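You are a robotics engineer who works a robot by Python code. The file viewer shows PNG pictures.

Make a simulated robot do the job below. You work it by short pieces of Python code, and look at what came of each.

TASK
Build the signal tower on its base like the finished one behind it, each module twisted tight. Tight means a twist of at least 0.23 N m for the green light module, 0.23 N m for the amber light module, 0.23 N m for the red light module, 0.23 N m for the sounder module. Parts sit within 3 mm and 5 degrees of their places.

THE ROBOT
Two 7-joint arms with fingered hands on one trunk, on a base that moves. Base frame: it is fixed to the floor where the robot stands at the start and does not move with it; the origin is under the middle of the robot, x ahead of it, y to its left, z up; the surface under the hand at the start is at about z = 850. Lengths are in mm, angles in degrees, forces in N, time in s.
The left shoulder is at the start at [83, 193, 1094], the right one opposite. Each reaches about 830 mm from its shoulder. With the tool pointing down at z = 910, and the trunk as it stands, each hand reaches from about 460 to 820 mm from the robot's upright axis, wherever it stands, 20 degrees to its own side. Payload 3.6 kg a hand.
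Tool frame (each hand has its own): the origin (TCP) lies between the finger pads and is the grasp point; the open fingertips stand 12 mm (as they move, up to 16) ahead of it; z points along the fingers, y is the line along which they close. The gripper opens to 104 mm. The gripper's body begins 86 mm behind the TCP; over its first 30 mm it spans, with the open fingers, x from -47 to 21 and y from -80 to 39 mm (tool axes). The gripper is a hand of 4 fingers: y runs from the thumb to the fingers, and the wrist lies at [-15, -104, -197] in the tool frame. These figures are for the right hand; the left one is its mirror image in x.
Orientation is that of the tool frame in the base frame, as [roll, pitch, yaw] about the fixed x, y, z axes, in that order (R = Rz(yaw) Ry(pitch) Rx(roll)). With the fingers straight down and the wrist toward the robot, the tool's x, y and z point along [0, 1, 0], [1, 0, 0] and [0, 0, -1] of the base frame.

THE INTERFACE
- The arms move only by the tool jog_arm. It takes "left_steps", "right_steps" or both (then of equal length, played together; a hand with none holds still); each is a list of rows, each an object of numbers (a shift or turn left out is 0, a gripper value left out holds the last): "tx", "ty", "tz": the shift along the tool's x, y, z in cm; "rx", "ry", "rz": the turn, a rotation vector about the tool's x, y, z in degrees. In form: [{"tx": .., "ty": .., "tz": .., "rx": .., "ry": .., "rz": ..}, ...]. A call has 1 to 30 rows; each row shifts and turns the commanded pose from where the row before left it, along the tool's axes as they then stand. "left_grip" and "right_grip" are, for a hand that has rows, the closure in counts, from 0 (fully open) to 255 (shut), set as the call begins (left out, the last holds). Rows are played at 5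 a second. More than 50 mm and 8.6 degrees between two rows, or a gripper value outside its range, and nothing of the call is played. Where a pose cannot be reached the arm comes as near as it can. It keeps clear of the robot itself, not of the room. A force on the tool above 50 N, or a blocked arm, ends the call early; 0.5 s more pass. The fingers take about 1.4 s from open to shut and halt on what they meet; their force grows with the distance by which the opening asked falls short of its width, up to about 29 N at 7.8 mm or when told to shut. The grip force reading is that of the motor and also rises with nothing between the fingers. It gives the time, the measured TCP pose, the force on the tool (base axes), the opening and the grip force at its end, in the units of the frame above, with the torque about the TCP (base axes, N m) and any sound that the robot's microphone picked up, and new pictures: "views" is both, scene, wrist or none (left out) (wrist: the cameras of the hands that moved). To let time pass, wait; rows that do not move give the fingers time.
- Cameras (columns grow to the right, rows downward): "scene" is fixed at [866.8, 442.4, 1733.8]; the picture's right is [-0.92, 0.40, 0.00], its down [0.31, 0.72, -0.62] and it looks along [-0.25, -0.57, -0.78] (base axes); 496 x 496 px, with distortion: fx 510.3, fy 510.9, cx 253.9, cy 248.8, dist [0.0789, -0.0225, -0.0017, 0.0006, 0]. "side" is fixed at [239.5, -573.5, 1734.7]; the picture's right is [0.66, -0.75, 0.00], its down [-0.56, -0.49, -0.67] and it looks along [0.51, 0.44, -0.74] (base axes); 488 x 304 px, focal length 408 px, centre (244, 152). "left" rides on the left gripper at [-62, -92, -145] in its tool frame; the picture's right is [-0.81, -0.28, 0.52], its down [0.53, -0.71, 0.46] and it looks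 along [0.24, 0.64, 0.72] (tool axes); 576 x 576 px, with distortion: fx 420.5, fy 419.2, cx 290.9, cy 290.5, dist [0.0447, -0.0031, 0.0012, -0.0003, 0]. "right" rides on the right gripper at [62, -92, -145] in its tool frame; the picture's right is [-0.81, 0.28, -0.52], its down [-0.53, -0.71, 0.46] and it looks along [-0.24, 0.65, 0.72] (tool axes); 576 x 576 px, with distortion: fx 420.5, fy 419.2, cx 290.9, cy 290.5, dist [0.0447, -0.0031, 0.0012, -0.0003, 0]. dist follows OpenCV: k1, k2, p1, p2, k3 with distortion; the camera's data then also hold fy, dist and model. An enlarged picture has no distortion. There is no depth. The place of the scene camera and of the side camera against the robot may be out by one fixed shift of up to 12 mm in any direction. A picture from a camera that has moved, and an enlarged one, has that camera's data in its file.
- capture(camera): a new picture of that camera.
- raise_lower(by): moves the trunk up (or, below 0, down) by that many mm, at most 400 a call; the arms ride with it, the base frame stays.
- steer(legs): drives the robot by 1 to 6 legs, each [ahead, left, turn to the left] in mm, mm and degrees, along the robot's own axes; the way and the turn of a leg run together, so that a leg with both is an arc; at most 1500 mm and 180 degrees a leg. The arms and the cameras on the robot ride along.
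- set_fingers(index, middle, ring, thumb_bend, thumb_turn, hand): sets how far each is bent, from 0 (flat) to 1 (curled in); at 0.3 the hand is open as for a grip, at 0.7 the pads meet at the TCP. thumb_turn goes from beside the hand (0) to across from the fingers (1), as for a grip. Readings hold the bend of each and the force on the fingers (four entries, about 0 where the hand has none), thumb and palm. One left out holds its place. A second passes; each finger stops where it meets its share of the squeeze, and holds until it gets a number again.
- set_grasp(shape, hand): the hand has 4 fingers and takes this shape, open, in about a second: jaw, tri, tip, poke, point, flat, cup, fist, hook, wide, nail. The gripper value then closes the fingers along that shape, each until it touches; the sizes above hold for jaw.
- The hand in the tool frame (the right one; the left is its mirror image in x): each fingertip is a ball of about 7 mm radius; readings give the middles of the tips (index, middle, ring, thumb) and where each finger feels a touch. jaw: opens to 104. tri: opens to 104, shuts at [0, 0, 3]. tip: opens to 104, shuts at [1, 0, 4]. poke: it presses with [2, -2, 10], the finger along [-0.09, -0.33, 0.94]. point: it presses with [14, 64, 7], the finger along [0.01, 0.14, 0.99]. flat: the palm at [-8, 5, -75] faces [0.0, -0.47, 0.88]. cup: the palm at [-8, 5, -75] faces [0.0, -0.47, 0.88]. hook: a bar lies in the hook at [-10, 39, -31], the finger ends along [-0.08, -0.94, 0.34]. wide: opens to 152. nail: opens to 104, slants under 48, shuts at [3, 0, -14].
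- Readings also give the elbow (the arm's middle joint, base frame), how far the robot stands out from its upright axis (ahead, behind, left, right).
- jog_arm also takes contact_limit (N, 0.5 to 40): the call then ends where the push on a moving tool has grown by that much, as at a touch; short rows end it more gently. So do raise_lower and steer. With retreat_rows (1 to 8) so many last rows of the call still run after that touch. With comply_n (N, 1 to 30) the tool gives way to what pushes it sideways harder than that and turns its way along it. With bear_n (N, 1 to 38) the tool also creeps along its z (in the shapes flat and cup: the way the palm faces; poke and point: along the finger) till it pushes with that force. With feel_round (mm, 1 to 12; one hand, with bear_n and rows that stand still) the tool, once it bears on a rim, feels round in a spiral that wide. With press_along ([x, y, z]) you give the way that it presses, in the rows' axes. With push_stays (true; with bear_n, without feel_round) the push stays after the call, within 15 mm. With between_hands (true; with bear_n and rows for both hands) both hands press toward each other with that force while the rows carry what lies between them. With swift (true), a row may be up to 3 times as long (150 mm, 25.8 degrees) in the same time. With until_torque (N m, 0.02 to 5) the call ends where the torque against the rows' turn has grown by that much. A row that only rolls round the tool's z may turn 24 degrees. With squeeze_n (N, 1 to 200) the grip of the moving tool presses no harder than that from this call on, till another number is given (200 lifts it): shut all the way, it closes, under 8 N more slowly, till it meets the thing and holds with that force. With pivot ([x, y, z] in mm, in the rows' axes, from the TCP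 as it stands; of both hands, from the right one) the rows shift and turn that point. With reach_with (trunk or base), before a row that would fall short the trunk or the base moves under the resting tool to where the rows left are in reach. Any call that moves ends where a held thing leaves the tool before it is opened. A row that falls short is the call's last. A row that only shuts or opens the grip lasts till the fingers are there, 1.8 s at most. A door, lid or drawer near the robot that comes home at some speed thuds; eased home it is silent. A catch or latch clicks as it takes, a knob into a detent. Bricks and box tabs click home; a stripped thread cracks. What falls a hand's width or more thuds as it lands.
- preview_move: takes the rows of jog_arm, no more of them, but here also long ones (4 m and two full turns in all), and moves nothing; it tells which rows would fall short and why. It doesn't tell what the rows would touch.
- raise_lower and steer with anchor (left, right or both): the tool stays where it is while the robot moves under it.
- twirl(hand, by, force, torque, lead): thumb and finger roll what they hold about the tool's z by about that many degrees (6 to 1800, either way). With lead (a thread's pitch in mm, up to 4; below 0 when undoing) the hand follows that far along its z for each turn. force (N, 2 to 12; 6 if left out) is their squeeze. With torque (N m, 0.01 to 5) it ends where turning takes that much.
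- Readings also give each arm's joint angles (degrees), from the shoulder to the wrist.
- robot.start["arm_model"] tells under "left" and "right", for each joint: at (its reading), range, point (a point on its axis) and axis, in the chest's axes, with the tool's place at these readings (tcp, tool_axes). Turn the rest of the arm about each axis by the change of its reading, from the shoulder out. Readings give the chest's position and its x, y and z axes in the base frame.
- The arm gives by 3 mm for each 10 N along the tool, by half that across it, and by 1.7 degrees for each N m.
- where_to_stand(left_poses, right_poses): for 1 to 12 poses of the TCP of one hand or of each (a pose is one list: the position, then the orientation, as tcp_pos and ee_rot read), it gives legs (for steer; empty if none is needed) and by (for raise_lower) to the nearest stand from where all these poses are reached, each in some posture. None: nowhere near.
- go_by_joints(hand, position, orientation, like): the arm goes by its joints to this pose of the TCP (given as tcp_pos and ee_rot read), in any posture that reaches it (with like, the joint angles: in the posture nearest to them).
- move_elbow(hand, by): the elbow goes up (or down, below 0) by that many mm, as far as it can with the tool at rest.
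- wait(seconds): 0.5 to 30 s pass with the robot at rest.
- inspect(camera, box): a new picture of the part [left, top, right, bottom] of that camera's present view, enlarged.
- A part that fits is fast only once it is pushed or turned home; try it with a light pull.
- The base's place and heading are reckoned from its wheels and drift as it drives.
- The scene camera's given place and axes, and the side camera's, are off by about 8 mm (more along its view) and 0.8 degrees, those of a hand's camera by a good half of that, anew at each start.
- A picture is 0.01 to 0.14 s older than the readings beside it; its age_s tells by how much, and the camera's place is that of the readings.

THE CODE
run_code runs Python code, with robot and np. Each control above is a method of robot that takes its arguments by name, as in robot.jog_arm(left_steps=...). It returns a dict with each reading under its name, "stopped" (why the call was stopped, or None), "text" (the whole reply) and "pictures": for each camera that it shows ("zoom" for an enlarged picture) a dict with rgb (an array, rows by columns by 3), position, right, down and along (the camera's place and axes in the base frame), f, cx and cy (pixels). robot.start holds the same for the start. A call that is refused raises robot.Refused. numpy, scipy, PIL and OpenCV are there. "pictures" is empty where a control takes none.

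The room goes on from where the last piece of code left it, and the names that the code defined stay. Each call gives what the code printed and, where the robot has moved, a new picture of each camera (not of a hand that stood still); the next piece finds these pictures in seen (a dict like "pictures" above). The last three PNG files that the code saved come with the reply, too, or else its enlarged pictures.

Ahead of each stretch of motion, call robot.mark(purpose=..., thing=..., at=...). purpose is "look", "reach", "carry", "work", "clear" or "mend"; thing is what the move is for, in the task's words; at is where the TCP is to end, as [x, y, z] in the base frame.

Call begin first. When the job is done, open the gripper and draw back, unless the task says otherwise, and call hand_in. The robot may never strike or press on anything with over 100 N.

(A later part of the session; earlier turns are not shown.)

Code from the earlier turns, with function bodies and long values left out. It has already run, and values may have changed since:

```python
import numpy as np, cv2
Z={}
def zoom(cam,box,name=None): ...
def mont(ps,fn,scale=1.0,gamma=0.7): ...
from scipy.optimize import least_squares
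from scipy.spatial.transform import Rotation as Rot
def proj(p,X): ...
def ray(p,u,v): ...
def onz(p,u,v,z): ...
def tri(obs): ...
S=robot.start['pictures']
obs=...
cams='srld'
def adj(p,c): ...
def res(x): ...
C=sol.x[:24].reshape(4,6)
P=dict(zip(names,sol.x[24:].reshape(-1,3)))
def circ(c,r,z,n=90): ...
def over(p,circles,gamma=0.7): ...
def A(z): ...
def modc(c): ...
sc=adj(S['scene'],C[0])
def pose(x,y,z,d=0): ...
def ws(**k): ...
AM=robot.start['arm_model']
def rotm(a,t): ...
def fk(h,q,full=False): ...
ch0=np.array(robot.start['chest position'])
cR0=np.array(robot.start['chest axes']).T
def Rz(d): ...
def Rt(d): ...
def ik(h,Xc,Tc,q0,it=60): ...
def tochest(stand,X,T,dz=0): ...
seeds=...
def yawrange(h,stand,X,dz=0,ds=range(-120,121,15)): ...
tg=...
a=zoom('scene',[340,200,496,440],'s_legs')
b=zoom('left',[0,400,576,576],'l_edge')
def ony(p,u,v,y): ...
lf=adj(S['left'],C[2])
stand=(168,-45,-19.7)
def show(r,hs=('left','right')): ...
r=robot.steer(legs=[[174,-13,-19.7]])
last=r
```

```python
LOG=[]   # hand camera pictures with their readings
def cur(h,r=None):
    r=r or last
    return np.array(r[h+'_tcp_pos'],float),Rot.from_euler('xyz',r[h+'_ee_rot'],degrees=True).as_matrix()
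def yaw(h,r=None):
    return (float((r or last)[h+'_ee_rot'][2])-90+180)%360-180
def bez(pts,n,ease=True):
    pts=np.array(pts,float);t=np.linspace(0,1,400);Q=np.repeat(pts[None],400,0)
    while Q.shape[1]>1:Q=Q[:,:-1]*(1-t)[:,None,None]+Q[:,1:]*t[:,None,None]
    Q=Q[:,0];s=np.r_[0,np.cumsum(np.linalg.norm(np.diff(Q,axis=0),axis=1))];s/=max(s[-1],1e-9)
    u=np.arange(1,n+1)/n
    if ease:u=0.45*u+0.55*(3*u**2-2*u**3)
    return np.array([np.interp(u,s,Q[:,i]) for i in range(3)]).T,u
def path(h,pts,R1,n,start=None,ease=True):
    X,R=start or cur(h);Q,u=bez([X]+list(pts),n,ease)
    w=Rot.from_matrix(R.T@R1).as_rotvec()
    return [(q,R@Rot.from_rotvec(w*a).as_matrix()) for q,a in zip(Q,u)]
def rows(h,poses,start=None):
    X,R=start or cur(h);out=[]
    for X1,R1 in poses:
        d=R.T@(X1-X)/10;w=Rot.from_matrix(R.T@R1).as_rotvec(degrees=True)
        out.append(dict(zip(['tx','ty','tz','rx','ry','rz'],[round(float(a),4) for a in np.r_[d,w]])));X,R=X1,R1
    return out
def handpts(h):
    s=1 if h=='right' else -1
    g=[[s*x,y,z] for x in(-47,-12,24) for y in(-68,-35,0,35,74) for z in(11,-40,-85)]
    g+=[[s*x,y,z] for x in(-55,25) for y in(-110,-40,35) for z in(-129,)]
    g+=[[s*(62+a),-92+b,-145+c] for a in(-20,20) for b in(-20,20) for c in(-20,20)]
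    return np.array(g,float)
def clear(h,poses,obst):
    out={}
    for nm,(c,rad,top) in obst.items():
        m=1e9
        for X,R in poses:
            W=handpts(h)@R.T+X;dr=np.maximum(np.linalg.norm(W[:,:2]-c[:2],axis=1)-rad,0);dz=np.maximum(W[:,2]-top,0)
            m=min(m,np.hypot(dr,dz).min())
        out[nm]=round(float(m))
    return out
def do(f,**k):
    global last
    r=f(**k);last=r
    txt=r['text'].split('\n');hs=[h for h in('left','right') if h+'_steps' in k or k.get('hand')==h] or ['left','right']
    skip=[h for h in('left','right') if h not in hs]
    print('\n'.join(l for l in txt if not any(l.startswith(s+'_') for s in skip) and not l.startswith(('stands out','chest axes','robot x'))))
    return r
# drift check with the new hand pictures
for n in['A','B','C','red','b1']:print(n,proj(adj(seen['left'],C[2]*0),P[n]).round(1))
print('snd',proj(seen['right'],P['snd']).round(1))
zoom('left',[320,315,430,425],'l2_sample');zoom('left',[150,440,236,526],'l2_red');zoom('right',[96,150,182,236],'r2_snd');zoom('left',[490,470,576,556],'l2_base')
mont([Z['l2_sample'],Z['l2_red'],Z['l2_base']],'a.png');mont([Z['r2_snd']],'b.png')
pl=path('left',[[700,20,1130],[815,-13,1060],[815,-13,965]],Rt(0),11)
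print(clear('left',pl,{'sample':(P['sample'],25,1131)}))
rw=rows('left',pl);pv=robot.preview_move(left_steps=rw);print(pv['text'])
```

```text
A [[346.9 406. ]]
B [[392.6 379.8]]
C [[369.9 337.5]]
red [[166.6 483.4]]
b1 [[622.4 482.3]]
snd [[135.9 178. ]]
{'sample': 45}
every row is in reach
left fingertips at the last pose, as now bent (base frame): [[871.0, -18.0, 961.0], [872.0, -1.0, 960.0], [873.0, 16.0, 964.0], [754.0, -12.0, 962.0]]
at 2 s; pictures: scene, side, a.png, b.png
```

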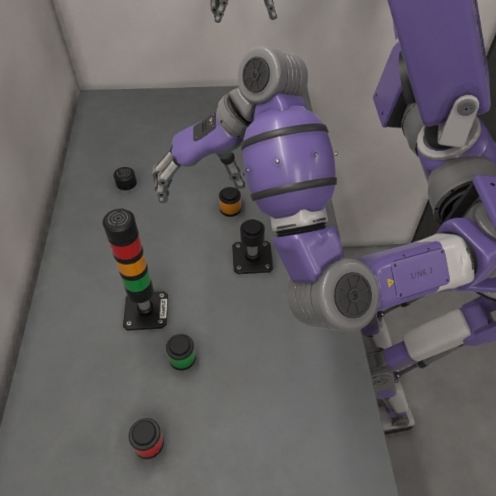

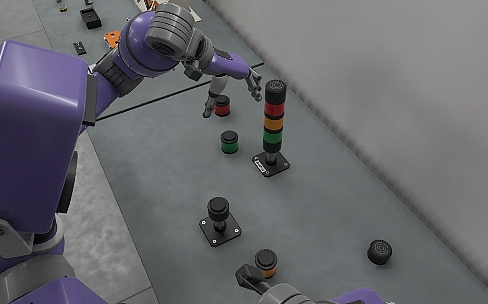

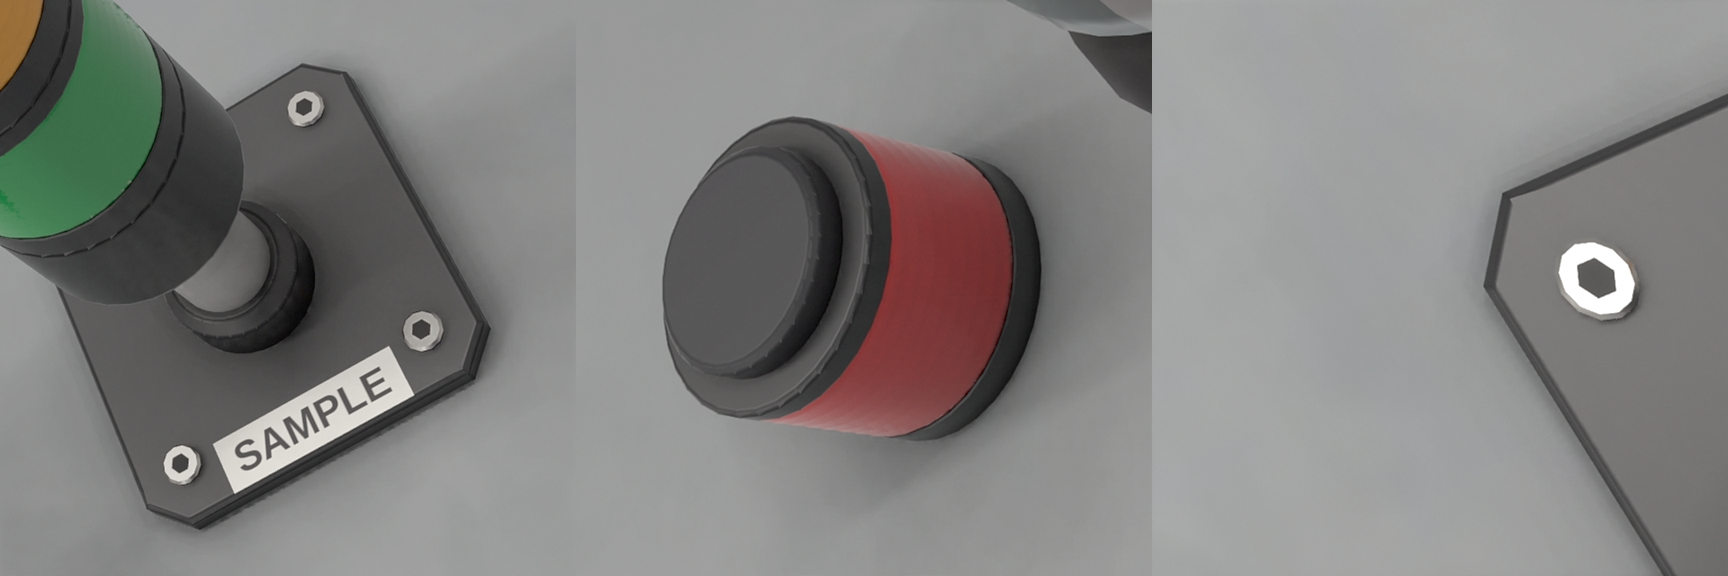

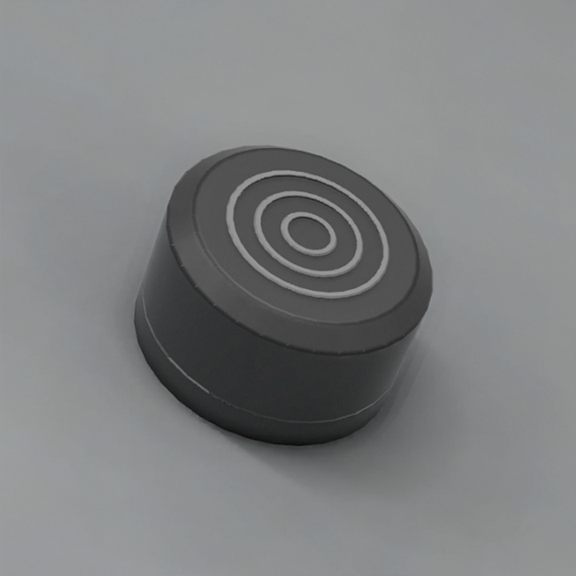

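```python
R_after_steer=last
robot.mark(purpose='reach',thing='green light module',at=[815,-13,880])
r=do(robot.set_grasp,shape='tri',hand='left')
pl=path('left',[[700,20,1130],[815,-8,1060],[815,-10,962]],Rt(0),11)
r=do(robot.jog_arm,left_steps=rows('left',pl),left_grip=30)
```

```text
t: 2.7
left_tcp_pos: [706.9, -133.6, 1156.1]
left_ee_rot: [-180.0, 0.0, 69.5]
left_contact_force: [1.4, -1.0, -0.1]
left_torque: [-0.01, 0.01, 0.02]
left_finger_gap: 102.0
left_grasp_force: 0.0
left_shape: tri
left_bend: [0.31, 0.3, 0.92, 0.3, 0.97]
left_finger forces: [0.1, 0.0, 0.0, 0.0, 0.0, 0.1]
left_fingertips: [[-7.4, 57.5, 2.3], [8.7, 59.2, 4.5], [24.8, -7.2, -51.5], [0.0, -60.2, 2.0]]
left_joint angles: [132.7, 28.9, -52.0, 98.2, 67.7, -115.2, 56.2]
left_elbow: [620.2, 135.6, 1161.6]
trunk travel left (down, up): [-325.0, 211.0]
chest position: [232.1, -66.5, 1105.0]
t: 5.4
left_tcp_pos: [813.5, -10.2, 961.1]
left_ee_rot: [-179.9, -0.1, 89.8]
left_contact_force: [-0.3, -0.2, -0.4]
left_torque: [-0.01, -0.03, -0.01]
left_finger_gap: 90.3
left_grasp_force: 0.1
left_shape: tri
left_bend: [0.35, 0.34, 0.95, 0.36, 0.98]
left_finger forces: [0.0, 0.1, 0.0, 0.0, 0.0, 0.0]
left_fingertips: [[-8.9, 53.1, 4.4], [9.2, 52.8, 4.1], [24.1, -6.6, -56.0], [-0.5, -54.3, 3.5]]
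left_joint angles: [122.8, 54.9, -77.5, 104.9, 58.6, -88.3, 67.4]
left_elbow: [587.6, 261.6, 1097.8]
left joints allow a turn about the tool's z of: [140.0, -120.0]
trunk travel left (down, up): [-325.0, 211.0]
chest position: [232.2, -66.3, 1102.0]
at 5 s; pictures: scene, left, side
```

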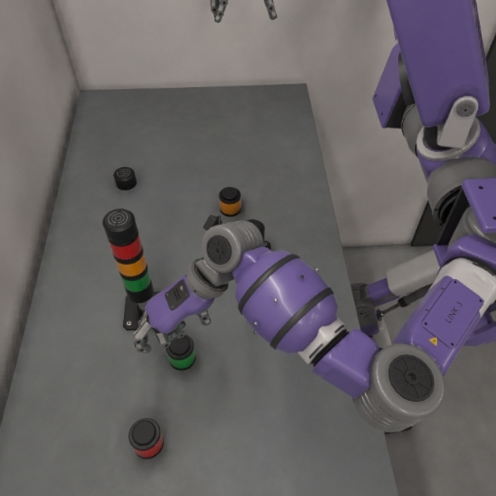

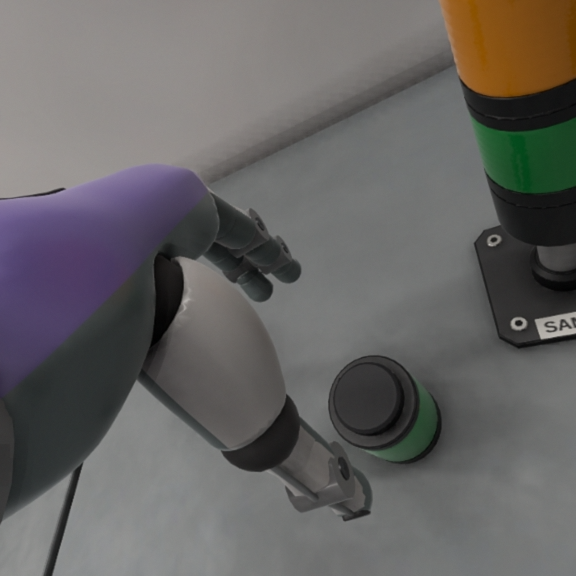

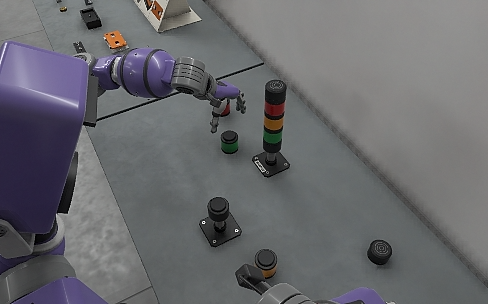

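```python
R3=last
zoom('left',[315,340,455,480],'l3_green');zoom('left',[446,215,576,345],'l3_sample');zoom('side',[185,180,260,255],'d2_base')
mont([Z['l3_green'],Z['l3_sample'],Z['d2_base']],'a.png')
for k in['l3_green','l2_red']:print({a:b for a,b in Z[k].items() if a!='rgb'})
```

```text
{'position': array([ 722.5,  -73.1, 1106.4]), 'right': array([-0.2791, -0.8088, -0.5178]), 'down': array([-0.7117,  0.5362, -0.4537]), 'along': array([ 0.6446,  0.2419, -0.7253]), 'f': 1742.4, 'cx': -99.1, 'cy': -203.8, 'age_s': 0.062}
{'position': array([ 598.3, -158. , 1298.8]), 'right': array([-0.541 , -0.6632, -0.5172]), 'down': array([-0.482 ,  0.7484, -0.4555]), 'along': array([ 0.6892,  0.0028, -0.7245]), 'f': 2841.2, 'cx': 940.8, 'cy': -997.8, 'age_s': 0.08}
at 5 s; pictures: a.png
```

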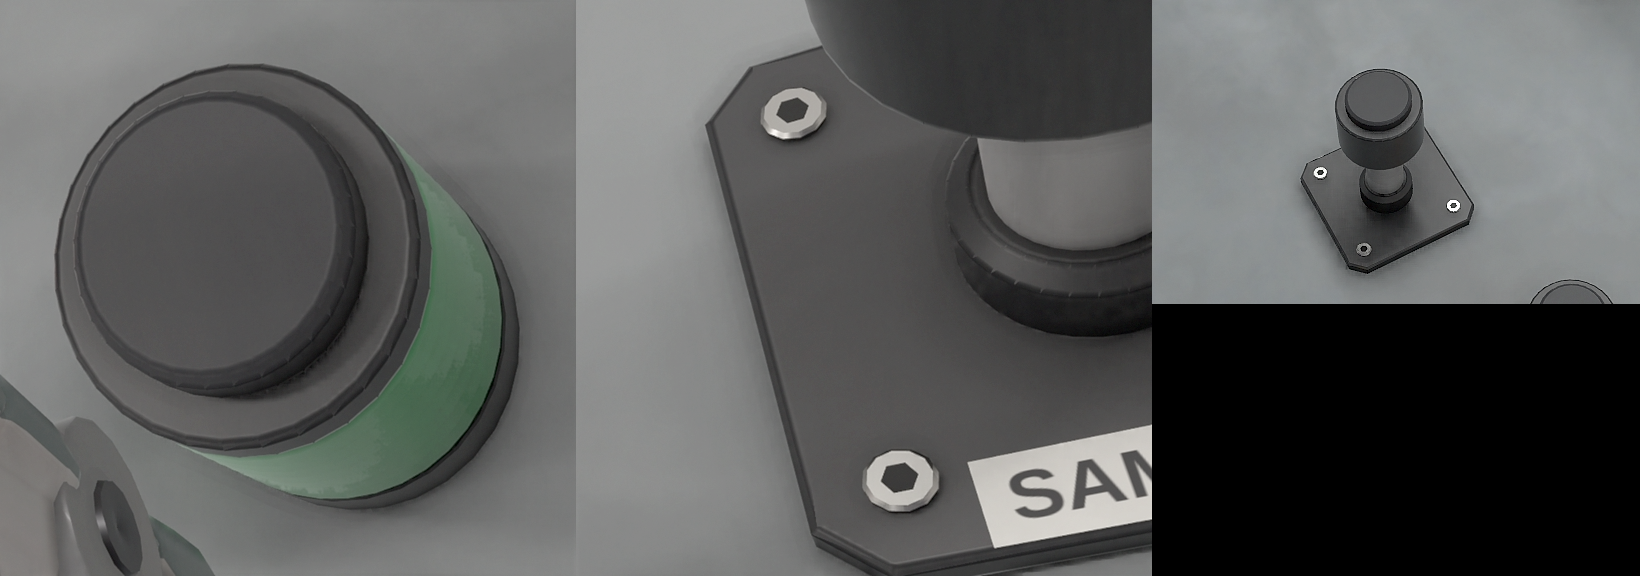

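```python
obs['green']+=[('l3_green',209,234)]
obs['red']+=[('l2_red',738-576,259)]
obs['snd']+=[('r2_snd',308,233)]
obs['base']+=[('d2_base',1378-1152,101)]
obs['A']+=[('l2_sample',180,463),('l3_sample',899-576,477)]
obs['B']+=[('l2_sample',421,329)]
obs['C']+=[('l2_sample',304,106)]
obs['D']+=[('l3_sample',792-576,110)]
obs['b1']+=[('d2_base',1453-1152,205)]
obs['b2']+=[('d2_base',1364-1152,249)]
obs['b3']+=[('d2_base',1320-1152,172)]
obs['b4']=[('s_base',221,416),('l2_base',1597-1152,278)]
def grp(z):
    g=z.split('_')[0];return g
def camadj(p,c):
    # c: shift and turn in the camera's own axes
    M=np.c_[p['right'],p['down'],p['along']];U,_,Vt=np.linalg.svd(M);M=U@Vt
    q=dict(p);q['position']=p['position']+M@c[:3];M=M@Rot.from_rotvec(np.radians(c[3:])).as_matrix()
    q['right'],q['down'],q['along']=M.T;return q
def world(p,t,w,piv):
    R=Rot.from_rotvec(np.radians(w)).as_matrix();q=dict(p);q['position']=R@(p['position']-piv)+piv+t
    for k in('right','down','along'):q[k]=R@p[k]
    return q
def BA(verbose=True,extra=None):
    global CAL,P,DR,GN
    names=list(obs);groups=sorted({grp(z) for n in names for z,_,_ in obs[n] if z[0] in'lr'})
    X0=np.array([P[n] if n in P else tri([(Z[z],u,v) for z,u,v in obs[n]])[0] for n in names])
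    ng=len(groups)
    def unpack(x):return x[:24].reshape(4,6),x[24:27],x[27:27+6*ng].reshape(-1,6),x[27+6*ng:].reshape(-1,3)
    def cam(z,C,D,G):
        p=camadj(Z[z],C[cams.index(z[0])]);g=grp(z)
        if g in groups:p=world(p,G[groups.index(g),:3],G[groups.index(g),3:],p['position'])
        if g in('l','r','s','d','d2') or z[0] in'sd':p=world(p,np.r_[D[:2],0],[0,0,D[2]],np.array([170,-45,0.]))
        return p
    def res(x,parts=False):
        C,D,G,Q=unpack(x);r=[];cc={};pr={}
        for n,X in zip(names,Q):
            for z,u,v in obs[n]:
                if z not in cc:cc[z]=cam(z,C,D,G)
                e=(proj(cc[z],X)[0]-[u,v]);r+=list(e/1.5);pr[n,z]=e
        for i,c in enumerate(cams):
            r+=list(C[i,:3]/(7 if c in'sd' else 2.7))+list(C[i,3:]/(0.5 if c in'sd' else 0.28))
        r+=list(D/[5,5,0.6]);r+=list((G/[.35,.35,.35,.06,.06,.06]).ravel())
        g=lambda n:Q[names.index(n)]
        for L in(['A','B','C','D','b1','b2','b3','b4'],['green','red','amber']):
            zs=np.array([g(n)[2] for n in L]);r+=list((zs-zs.mean())/0.2)
        r+=list((np.mean([g(n) for n in['b1','b2','b3','b4']],0)-g('base'))[:2]/0.2)
        r+=list((np.mean([g(n) for n in'ABCD'],0)-g('sample'))[:2]/0.2)
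        if extra:r+=list(extra(C,g))
        return pr if parts else np.array(r)
    sol=least_squares(res,np.r_[np.zeros(27+6*ng),X0.ravel()])
    CAL,DR,G,Q=unpack(sol.x);P.update(zip(names,Q));GN=dict(zip(groups,G))
    sd=np.sqrt(np.diag(np.linalg.inv(sol.jac.T@sol.jac)))
    if verbose:
        print('cost',round(sol.cost,1),'drift',DR.round(2));print(CAL.round(2));print(sd[:24].reshape(4,6).round(2)[1:3])
        for n,s in zip(names,sd[27+6*ng:].reshape(-1,3)):print(n,P[n].round(1),s.round(1))
        print({k:v.round(1).tolist() for k,v in res(sol.x,True).items() if np.abs(v).max()>2.5})
def cal(p,c):
    p=camadj(p,CAL[cams.index(c)])
    return world(p,np.r_[DR[:2],0],[0,0,DR[2]],np.array([170,-45,0.])) if c in'sd' else p
BA()
def modc(c,h=47.5):return [(c,17.7,c[2]),(c,18.7,c[2]-7),(c,25,c[2]-7.5),(c,25,c[2]-7-h)]
X,R=cur('left');tips=np.array(last['left_fingertips'])@R.T+X
pz=cal(zoom('left',[200,190,330,320],'l3_tips'),'l');a=over(pz,[])
for t in tips:
    u,v=proj(pz,t)[0];d=(t-pz['position'])@pz['along'];cv2.circle(a['rgb'],(int(u),int(v)),int(7*pz['f']/d),(255,255,0),1)
pz=cal(zoom('left',[280,430,410,560],'l3_th'),'l');b=over(pz,[])
for t in tips:
    u,v=proj(pz,t)[0];d=(t-pz['position'])@pz['along'];cv2.circle(b['rgb'],(int(u),int(v)),int(7*pz['f']/d),(255,255,0),1)
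mont([over(cal(Z['l3_green'],'l'),modc(P['green'])),a,b],'a.png',gamma=1)
```

```text
cost 12.3 drift [-0.31 -2.77 -0.48]
[[-3.54 -2.78  0.78 -0.39  0.34  0.05]
 [-0.39  0.95  1.1   0.08 -0.21  0.23]
 [-2.45 -0.67 -0.35  0.03 -0.14  0.04]
 [ 0.23  2.45  3.05 -0.26 -0.23  0.2 ]]
[[2.14 2.03 2.09 0.18 0.18 0.19]
 [1.98 1.77 1.98 0.13 0.15 0.15]]
green [814.8 -19.9 904.9] [2.  1.9 2.7]
red [916.4 104.2 904.9] [2.3 2.  2.7]
amber [ 587.9 -332.3  904.9] [1.8 1.9 2.7]
base [ 599.4 -181.5  954.8] [1.6 1.7 2.5]
snd [ 786.6 -514.4  884.6] [2.4 2.3 3. ]
sample [ 847.7 -145.5 1129.9] [2.1 1.8 2.5]
A [ 830.  -107.   858.6] [2.  1.8 2.8]
B [ 809.1 -163.4  858.6] [2.  1.8 2.8]
C [ 865.5 -184.   858.6] [2.2 1.9 2.8]
D [ 886.2 -127.7  858.6] [2.3 1.9 2.8]
b1 [ 617.  -220.1  858.6] [1.7 1.8 2.8]
b2 [ 560.8 -199.3  858.6] [1.7 1.8 2.8]
b3 [ 581.6 -142.6  858.6] [1.7 1.8 2.8]
b4 [ 638.4 -164.1  858.6] [1.7 1.7 2.8]
{('base', 'd2_base'): [0.3, -2.7]}
at 5 s; pictures: a.png
```

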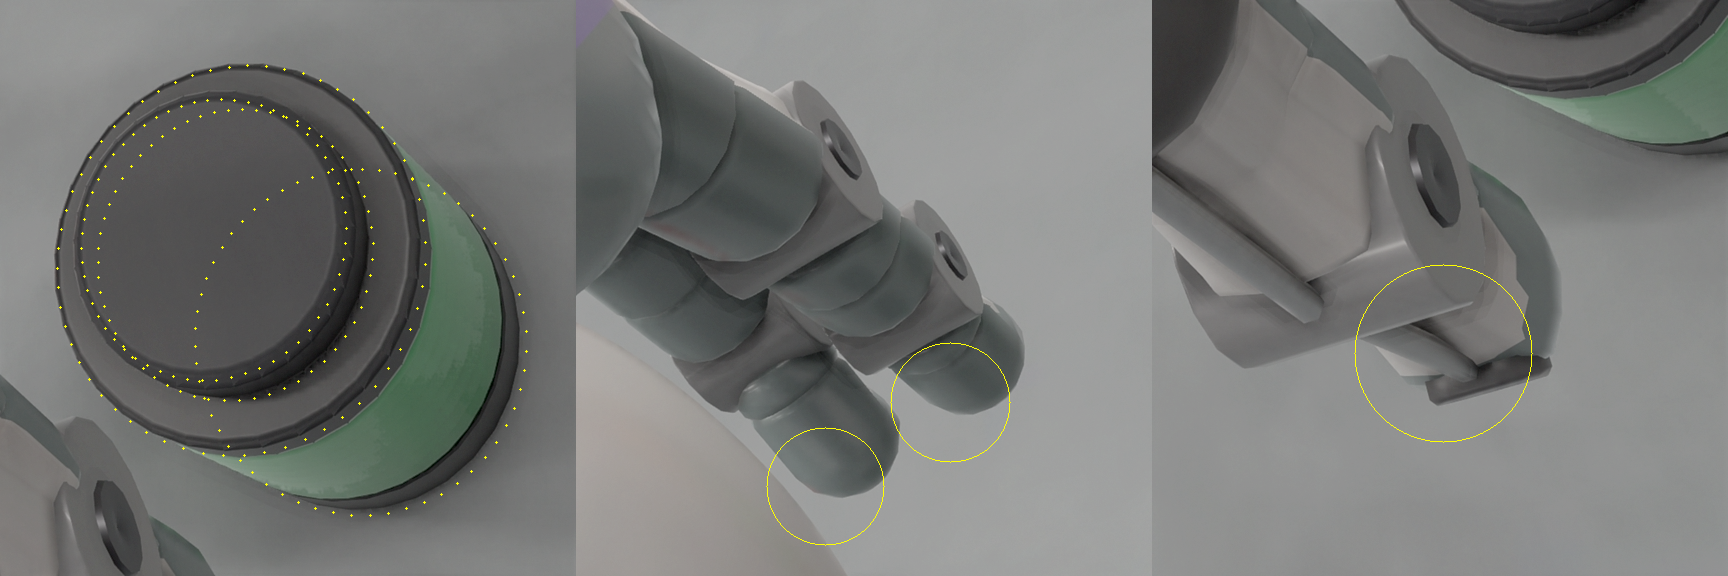

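```python
g=P['green']
robot.mark(purpose='reach',thing='green light module',at=[g[0],g[1],880])
pl=path('left',[[g[0],g[1],935],[g[0],g[1],915],[g[0],g[1],880]],Rt(0),5)
r=do(robot.jog_arm,left_steps=rows('left',pl))
pz=zoom('left',[200,270,420,490],'l4_green')
mont([over(cal(pz,'l'),modc(P['green']))],'a.png',gamma=1)
```

```text
t: 6.8
left_tcp_pos: [814.2, -20.8, 879.4]
left_ee_rot: [179.7, 0.1, 90.2]
left_contact_force: [-0.5, 0.2, -0.8]
left_torque: [-0.01, 0.03, 0.01]
left_finger_gap: 90.3
left_grasp_force: 0.1
left_shape: tri
left_bend: [0.35, 0.34, 0.95, 0.36, 0.98]
left_finger forces: [0.0, 0.0, 0.1, 0.0, 0.0, 0.1]
left_fingertips: [[-8.9, 53.1, 4.4], [9.2, 52.8, 4.1], [24.1, -6.6, -56.0], [-0.5, -54.3, 3.5]]
left_joint angles: [113.3, 54.2, -80.2, 105.8, 49.5, -81.6, 73.3]
left_elbow: [588.4, 258.9, 1064.2]
left joints allow a turn about the tool's z of: [150.0, -130.0]
trunk travel left (down, up): [-325.0, 211.0]
chest position: [232.2, -66.3, 1102.0]
at 7 s; pictures: scene, left, side, a.png
```

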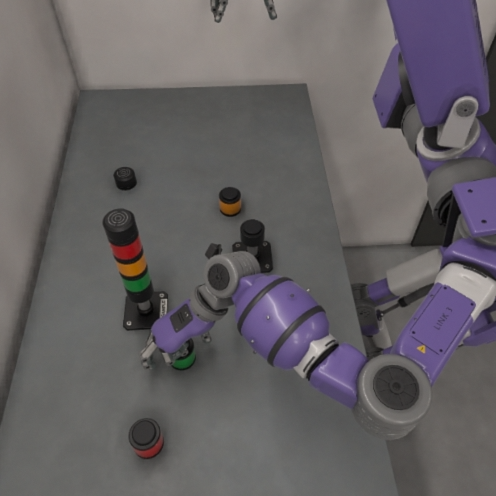

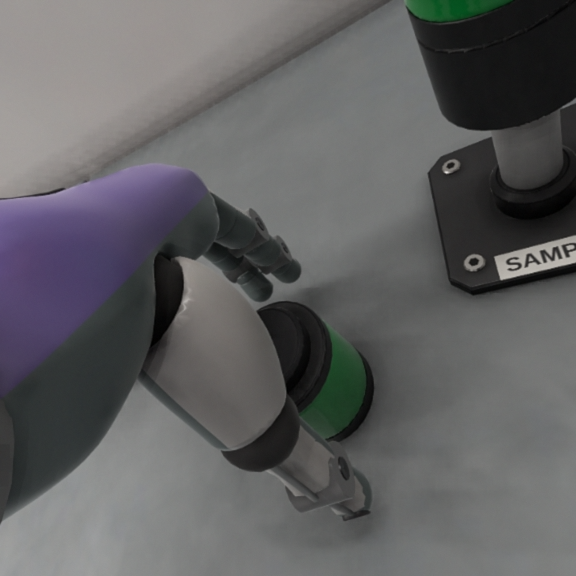

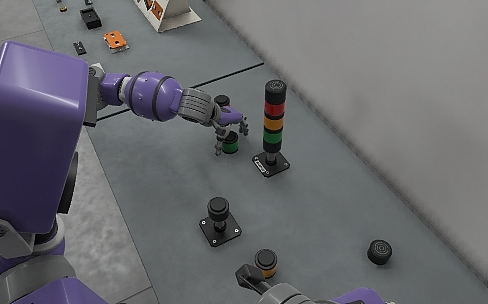

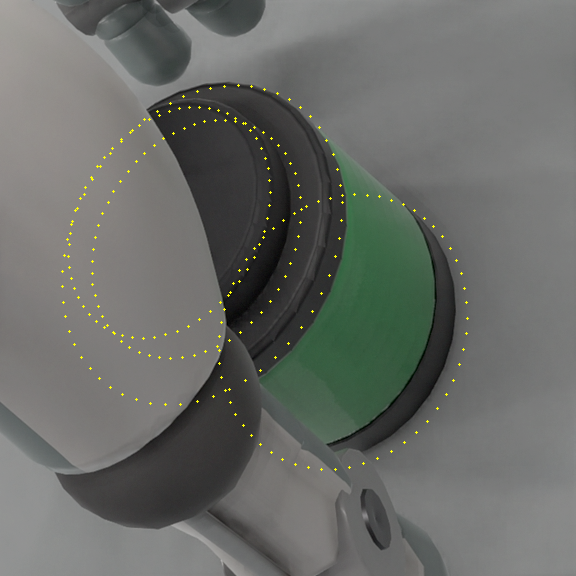

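```python
R4=last
zoom('left',[426,150,576,300],'l4_sample')
robot.mark(purpose='reach',thing='green light module',at=last['left_tcp_pos'])
r=do(robot.jog_arm,left_steps=[{}],left_grip=255,squeeze_n=14)
R5=last
pz=zoom('left',[200,270,420,490],'l5_green')
mont([over(cal(pz,'l'),modc(P['green'])),over(Z['l4_sample'],[])],'a.png',gamma=1)
```

```text
t: 8.9
left_tcp_pos: [814.3, -20.2, 880.1]
left_ee_rot: [179.7, 0.1, 90.2]
left_contact_force: [0.1, 0.0, -0.6]
left_mean force: [0.01, -0.07, 0.04]
left_torque: [-0.02, 0.0, 0.03]
left_finger_gap: 43.3
left_grasp_force: 13.9
left_shape: tri
left_bend: [0.55, 0.53, 0.96, 0.53, 1.0]
left_finger forces: [1.7, 2.4, 0.0, 0.0, 4.0, 0.1]
left_fingertips: [[-9.4, 26.8, 4.4], [8.2, 29.3, 3.7], [24.1, -6.6, -56.0], [-0.8, -31.6, 3.9]]
left_touch: [[-6.0, 22.3, 3.9], [8.3, 23.4, 5.4], -, [1.3, -24.6, 2.5]]
left_joint angles: [113.3, 54.2, -80.2, 105.8, 49.5, -81.6, 73.3]
left_elbow: [588.4, 258.9, 1064.2]
left joints allow a turn about the tool's z of: [150.0, -130.0]
trunk travel left (down, up): [-325.0, 211.0]
chest position: [232.1, -66.3, 1102.0]
at 9 s; pictures: scene, left, side, a.png
```

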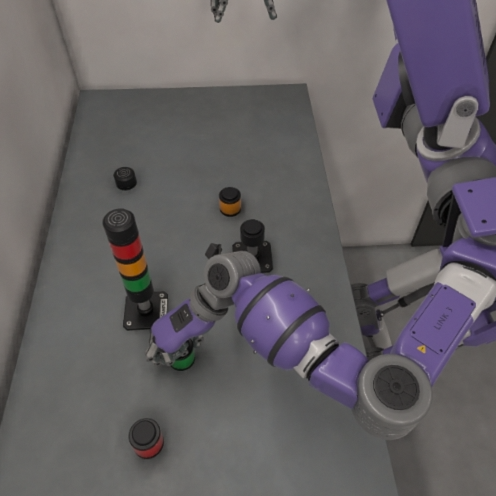

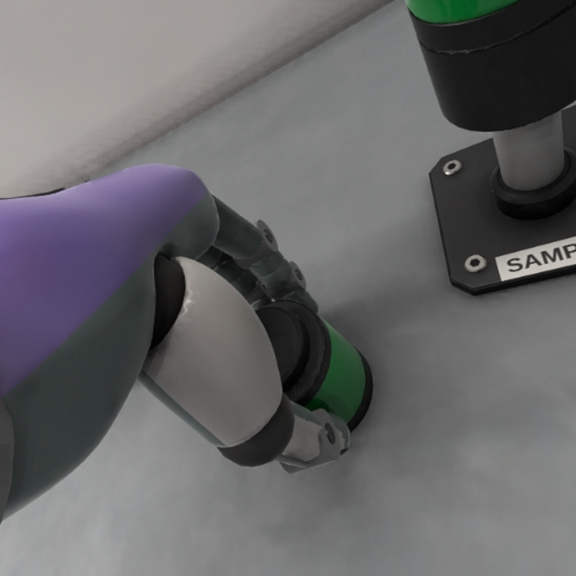

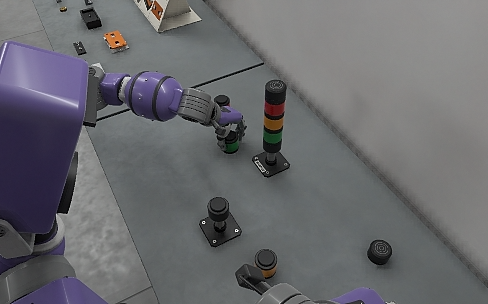

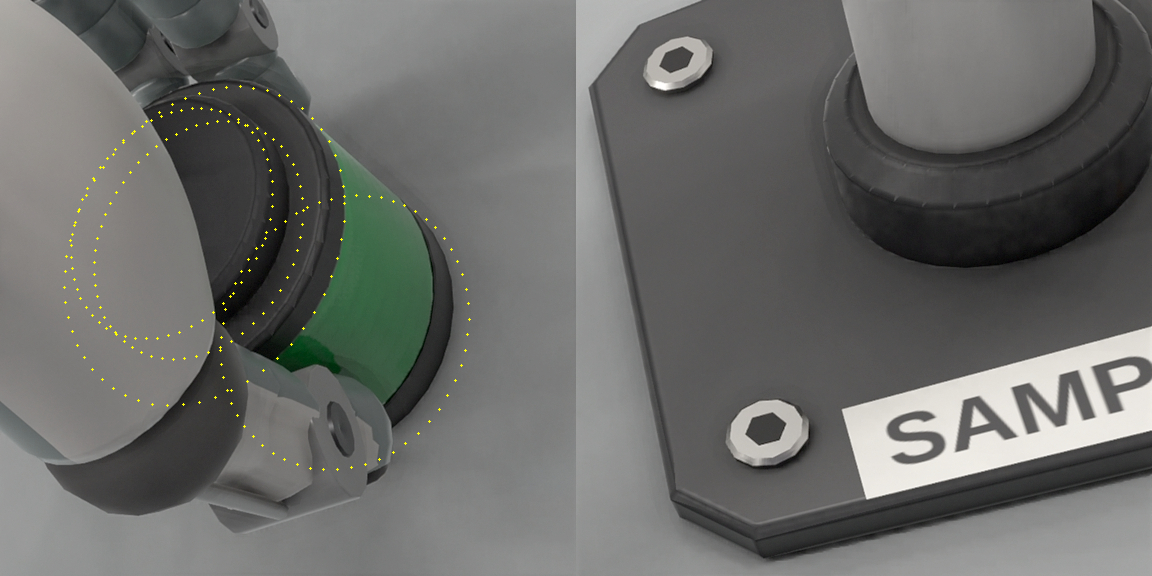

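```python
obs['A']+=[('l4_sample',766-576,428)];obs['D']+=[('l4_sample',676-576,60)]
BA(False)
def cmask(p,col):
    a=cv2.GaussianBlur(p['rgb'].astype(np.float32),(0,0),1.0);r,g,b=a[...,0],a[...,1],a[...,2];s=r+g+b+20
    v={'green':(g-(r+b)/2)/s,'red':(r-(g+b)/2)/s,'amber':((r+g)/2-b)/s}[col]
    v=v-np.median(v[v<0.04]);m=(v>0.04).astype(np.uint8)
    return m,v
def bpts(p,col,seed=None):
    m,v=cmask(p,col);n,L,st,ce=cv2.connectedComponentsWithStats(m)
    i=1+np.argmax(st[1:,4]) if seed is None else L[seed[1],seed[0]]
    # half-height edge on the chroma
    a=cv2.GaussianBlur(p['rgb'].astype(np.float32),(0,0),1.0);ch=a.max(2)-a.min(2)
    mx=cv2.dilate(ch,np.ones((9,9)));mm=((ch>0.5*mx)&(cv2.dilate((L==i).astype(np.uint8),np.ones((3,3)))>0)).astype(np.uint8)
    mm=cv2.morphologyEx(mm,cv2.MORPH_CLOSE,np.ones((5,5)))
    c=max(cv2.findContours(mm,cv2.RETR_EXTERNAL,cv2.CHAIN_APPROX_NONE)[0],key=len)[:,0].astype(float)
    H,W=m.shape;c=c[(c[:,0]>2)&(c[:,1]>2)&(c[:,0]<W-3)&(c[:,1]<H-3)]
    return c[::3]
from scipy.spatial import cKDTree
def bandoutline(p,c,ax,r,hb):
    # c: centre of the band's upper edge, ax: up axis
    v=p['position']-c;v=v-(v@ax)*ax;d=np.linalg.norm(v);e1=v/d;e2=np.cross(ax,e1);a0=np.arccos(r/d)
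    t=np.linspace(-a0,a0,150);ring=r*(np.cos(t)[:,None]*e1+np.sin(t)[:,None]*e2);s=np.linspace(0,1,60)[:,None]
    return proj(p,np.vstack([c+ring,c+ring[-1]-s*hb*ax,c+ring[::-1]-hb*ax,c+ring[0]-s[::-1]*hb*ax]))
def sdist(pts,poly):
    i=cKDTree(poly).query(pts)[1];tn=poly[np.minimum(i+1,len(poly)-1)]-poly[np.maximum(i-1,0)];tn/=np.linalg.norm(tn,axis=1)[:,None]+1e-9
    e=pts-poly[i];dn=e[:,0]*tn[:,1]-e[:,1]*tn[:,0];dt=np.abs((e*tn).sum(1))
    return np.where(dt>3,np.sign(dn)*np.hypot(dn,dt),dn)
def axv(a,b):
    v=np.array([np.tan(np.radians(a)),np.tan(np.radians(b)),1.]);return v/np.linalg.norm(v)
ims=[]
for z,col in[('l3_green','green'),('l2_red','red'),('l4_green','green')]:
    p=cal(Z[z],'l');pts=bpts(p,col);c0=P[col]
    f=lambda x:np.r_[sdist(pts,bandoutline(p,np.array([x[0],x[1],892.5]),np.array([0,0,1.]),x[2],x[3]))]
    s=least_squares(f,[c0[0],c0[1],24.5,33],loss='cauchy',f_scale=1.0,diff_step=1e-5);print(z,s.x.round(2),c0.round(1),np.median(np.abs(s.fun)).round(2))
    a=over(p,[]);x=s.x
    for u,v in pts:cv2.circle(a['rgb'],(int(u),int(v)),1,(0,255,255),-1)
    cv2.polylines(a['rgb'],[bandoutline(p,np.array([x[0],x[1],892.5]),np.array([0,0,1.]),x[2],x[3]).round().astype(np.int32)],True,(255,255,0),1);ims.append(a)
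mont(ims,'a.png',gamma=1)
B=P['base'];print(B,CAL[2].round(2))
for d0 in(0,20):
    pl=[(np.array([814,-20,1000.]),Rt(0)),(np.array([B[0],B[1],1005]),Rt(d0)),(np.array([B[0],B[1],977]),Rt(d0))]+[(np.array([B[0],B[1],977]),Rt(d0-20*k)) for k in range(1,8)]
    print(d0,robot.preview_move(left_steps=rows('left',pl))['text'])
```

```text
l3_green [814.78 -19.73  24.71  31.09] [814.5 -19.6 905.4] 0.26
l2_red [916.59 105.24  24.72  32.54] [916.  104.7 905.4] 0.32
l4_green [815.33 -19.3   24.48  31.53] [814.5 -19.6 905.4] 0.39
[ 599.3743452  -181.25917474  955.36076273] [-1.82 -0.15 -0.77  0.07 -0.27  0.02]
0 every row is in reach
left fingertips at the last pose, as now bent (base frame): [[574.0, -191.0, 973.0], [584.0, -206.0, 973.0], [622.0, -195.0, 1033.0], [624.0, -160.0, 974.0]]
20 every row is in reach
left fingertips at the last pose, as now bent (base frame): [[579.0, -199.0, 973.0], [594.0, -210.0, 973.0], [626.0, -187.0, 1033.0], [616.0, -154.0, 974.0]]
at 9 s; pictures: scene, side, a.png
```

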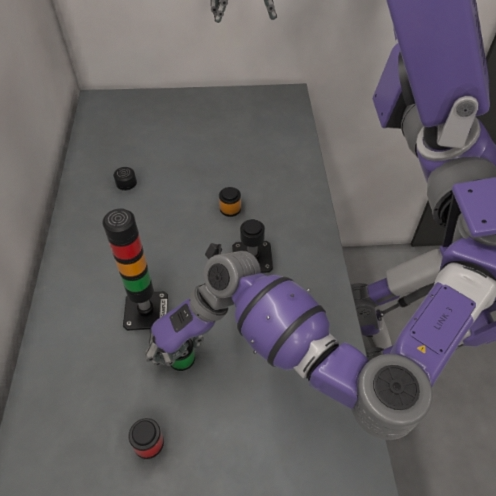

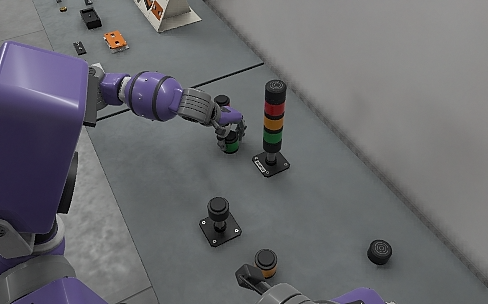

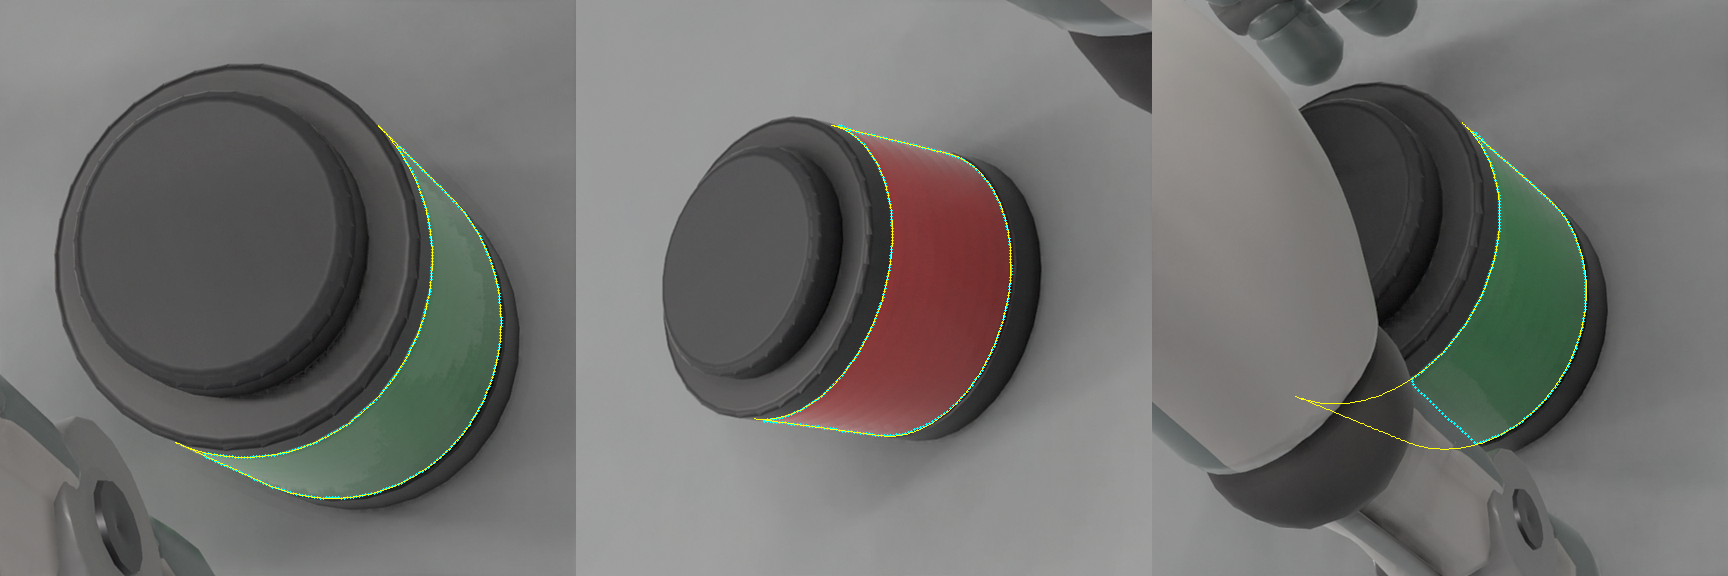

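```python
robot.mark(purpose='carry',thing='green light module',at=[B[0],B[1],977])
pl=path('left',[[814,-20,975],[770,-45,1022],[645,-140,1010]],Rt(15),11)
print(clear('left',pl,{'sample':(P['sample'],25,1131),'base':(B,25,956)}))
r=do(robot.jog_arm,left_steps=rows('left',pl),squeeze_n=200)
R6=last
```

```text
{'sample': 46, 'base': 43}
t: 11.6
left_tcp_pos: [646.2, -139.0, 1011.0]
left_ee_rot: [-179.9, -0.3, 105.1]
left_contact_force: [0.4, -0.7, -0.6]
left_torque: [-0.02, -0.01, 0.0]
left_finger_gap: 35.8
left_grasp_force: 28.5
left_shape: tri
left_bend: [0.56, 0.54, 1.0, 0.55, 1.0]
left_finger forces: [12.3, 14.9, 0.0, 0.0, 27.5, 0.0]
left_fingertips: [[-9.4, 25.0, 3.4], [8.2, 29.3, 3.7], [24.8, -3.8, -65.6], [0.1, -28.4, 2.9]]
left_touch: [[-8.1, 22.5, 4.1], [8.0, 25.0, 3.8], -, [0.0, -24.2, 3.2]]
left_joint angles: [149.5, 27.9, -96.3, 117.0, 82.0, -104.9, 119.2]
left_elbow: [601.1, 131.0, 1221.5]
left joints allow a turn about the tool's z of: [260.0, -100.0]
trunk travel left (down, up): [-325.0, 211.0]
chest position: [233.2, -66.5, 1104.0]
at 12 s; pictures: scene, left, side
```

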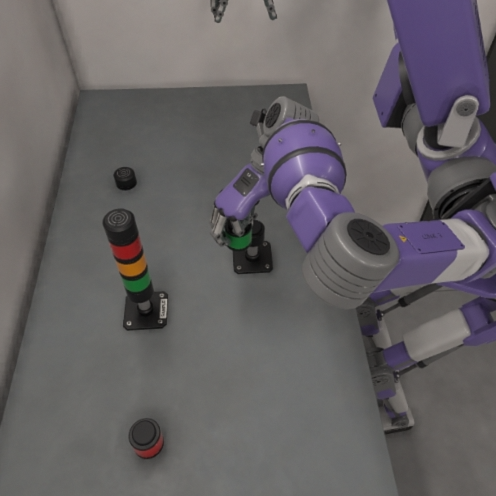

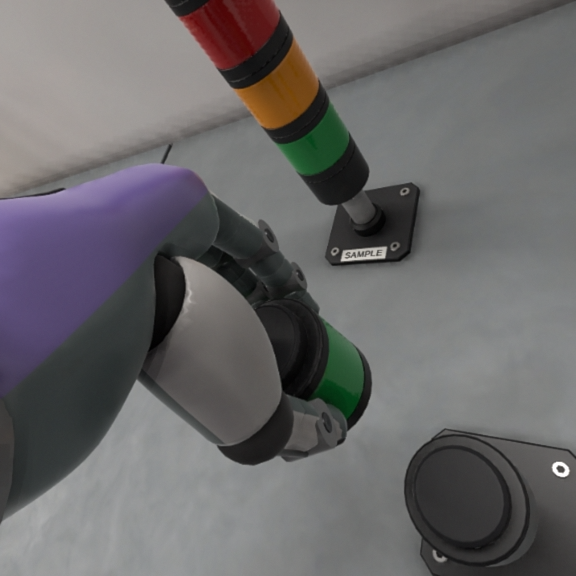

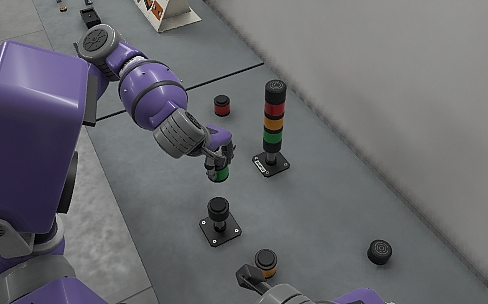

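```python
zoom('left',[396,396,576,576],'l6_base');zoom('left',[315,165,430,280],'l6_sample');zoom('left',[250,280,410,440],'l6_held')
zoom('side',[180,140,260,250],'d6');zoom('scene',[200,195,290,285],'s6')
mont([over(cal(Z['l6_base'],'l'),modc(P['base'])[:3]),over(Z['l6_sample'],[]),over(Z['l6_held'],[])],'a.png',gamma=1)
mont([Z['d6'],Z['s6']],'b.png',scale=1.5)
mont([Z['l6_base']],'c.png',scale=2,gamma=0.5)
```

```text
at 12 s; pictures: a.png, b.png, c.png
```

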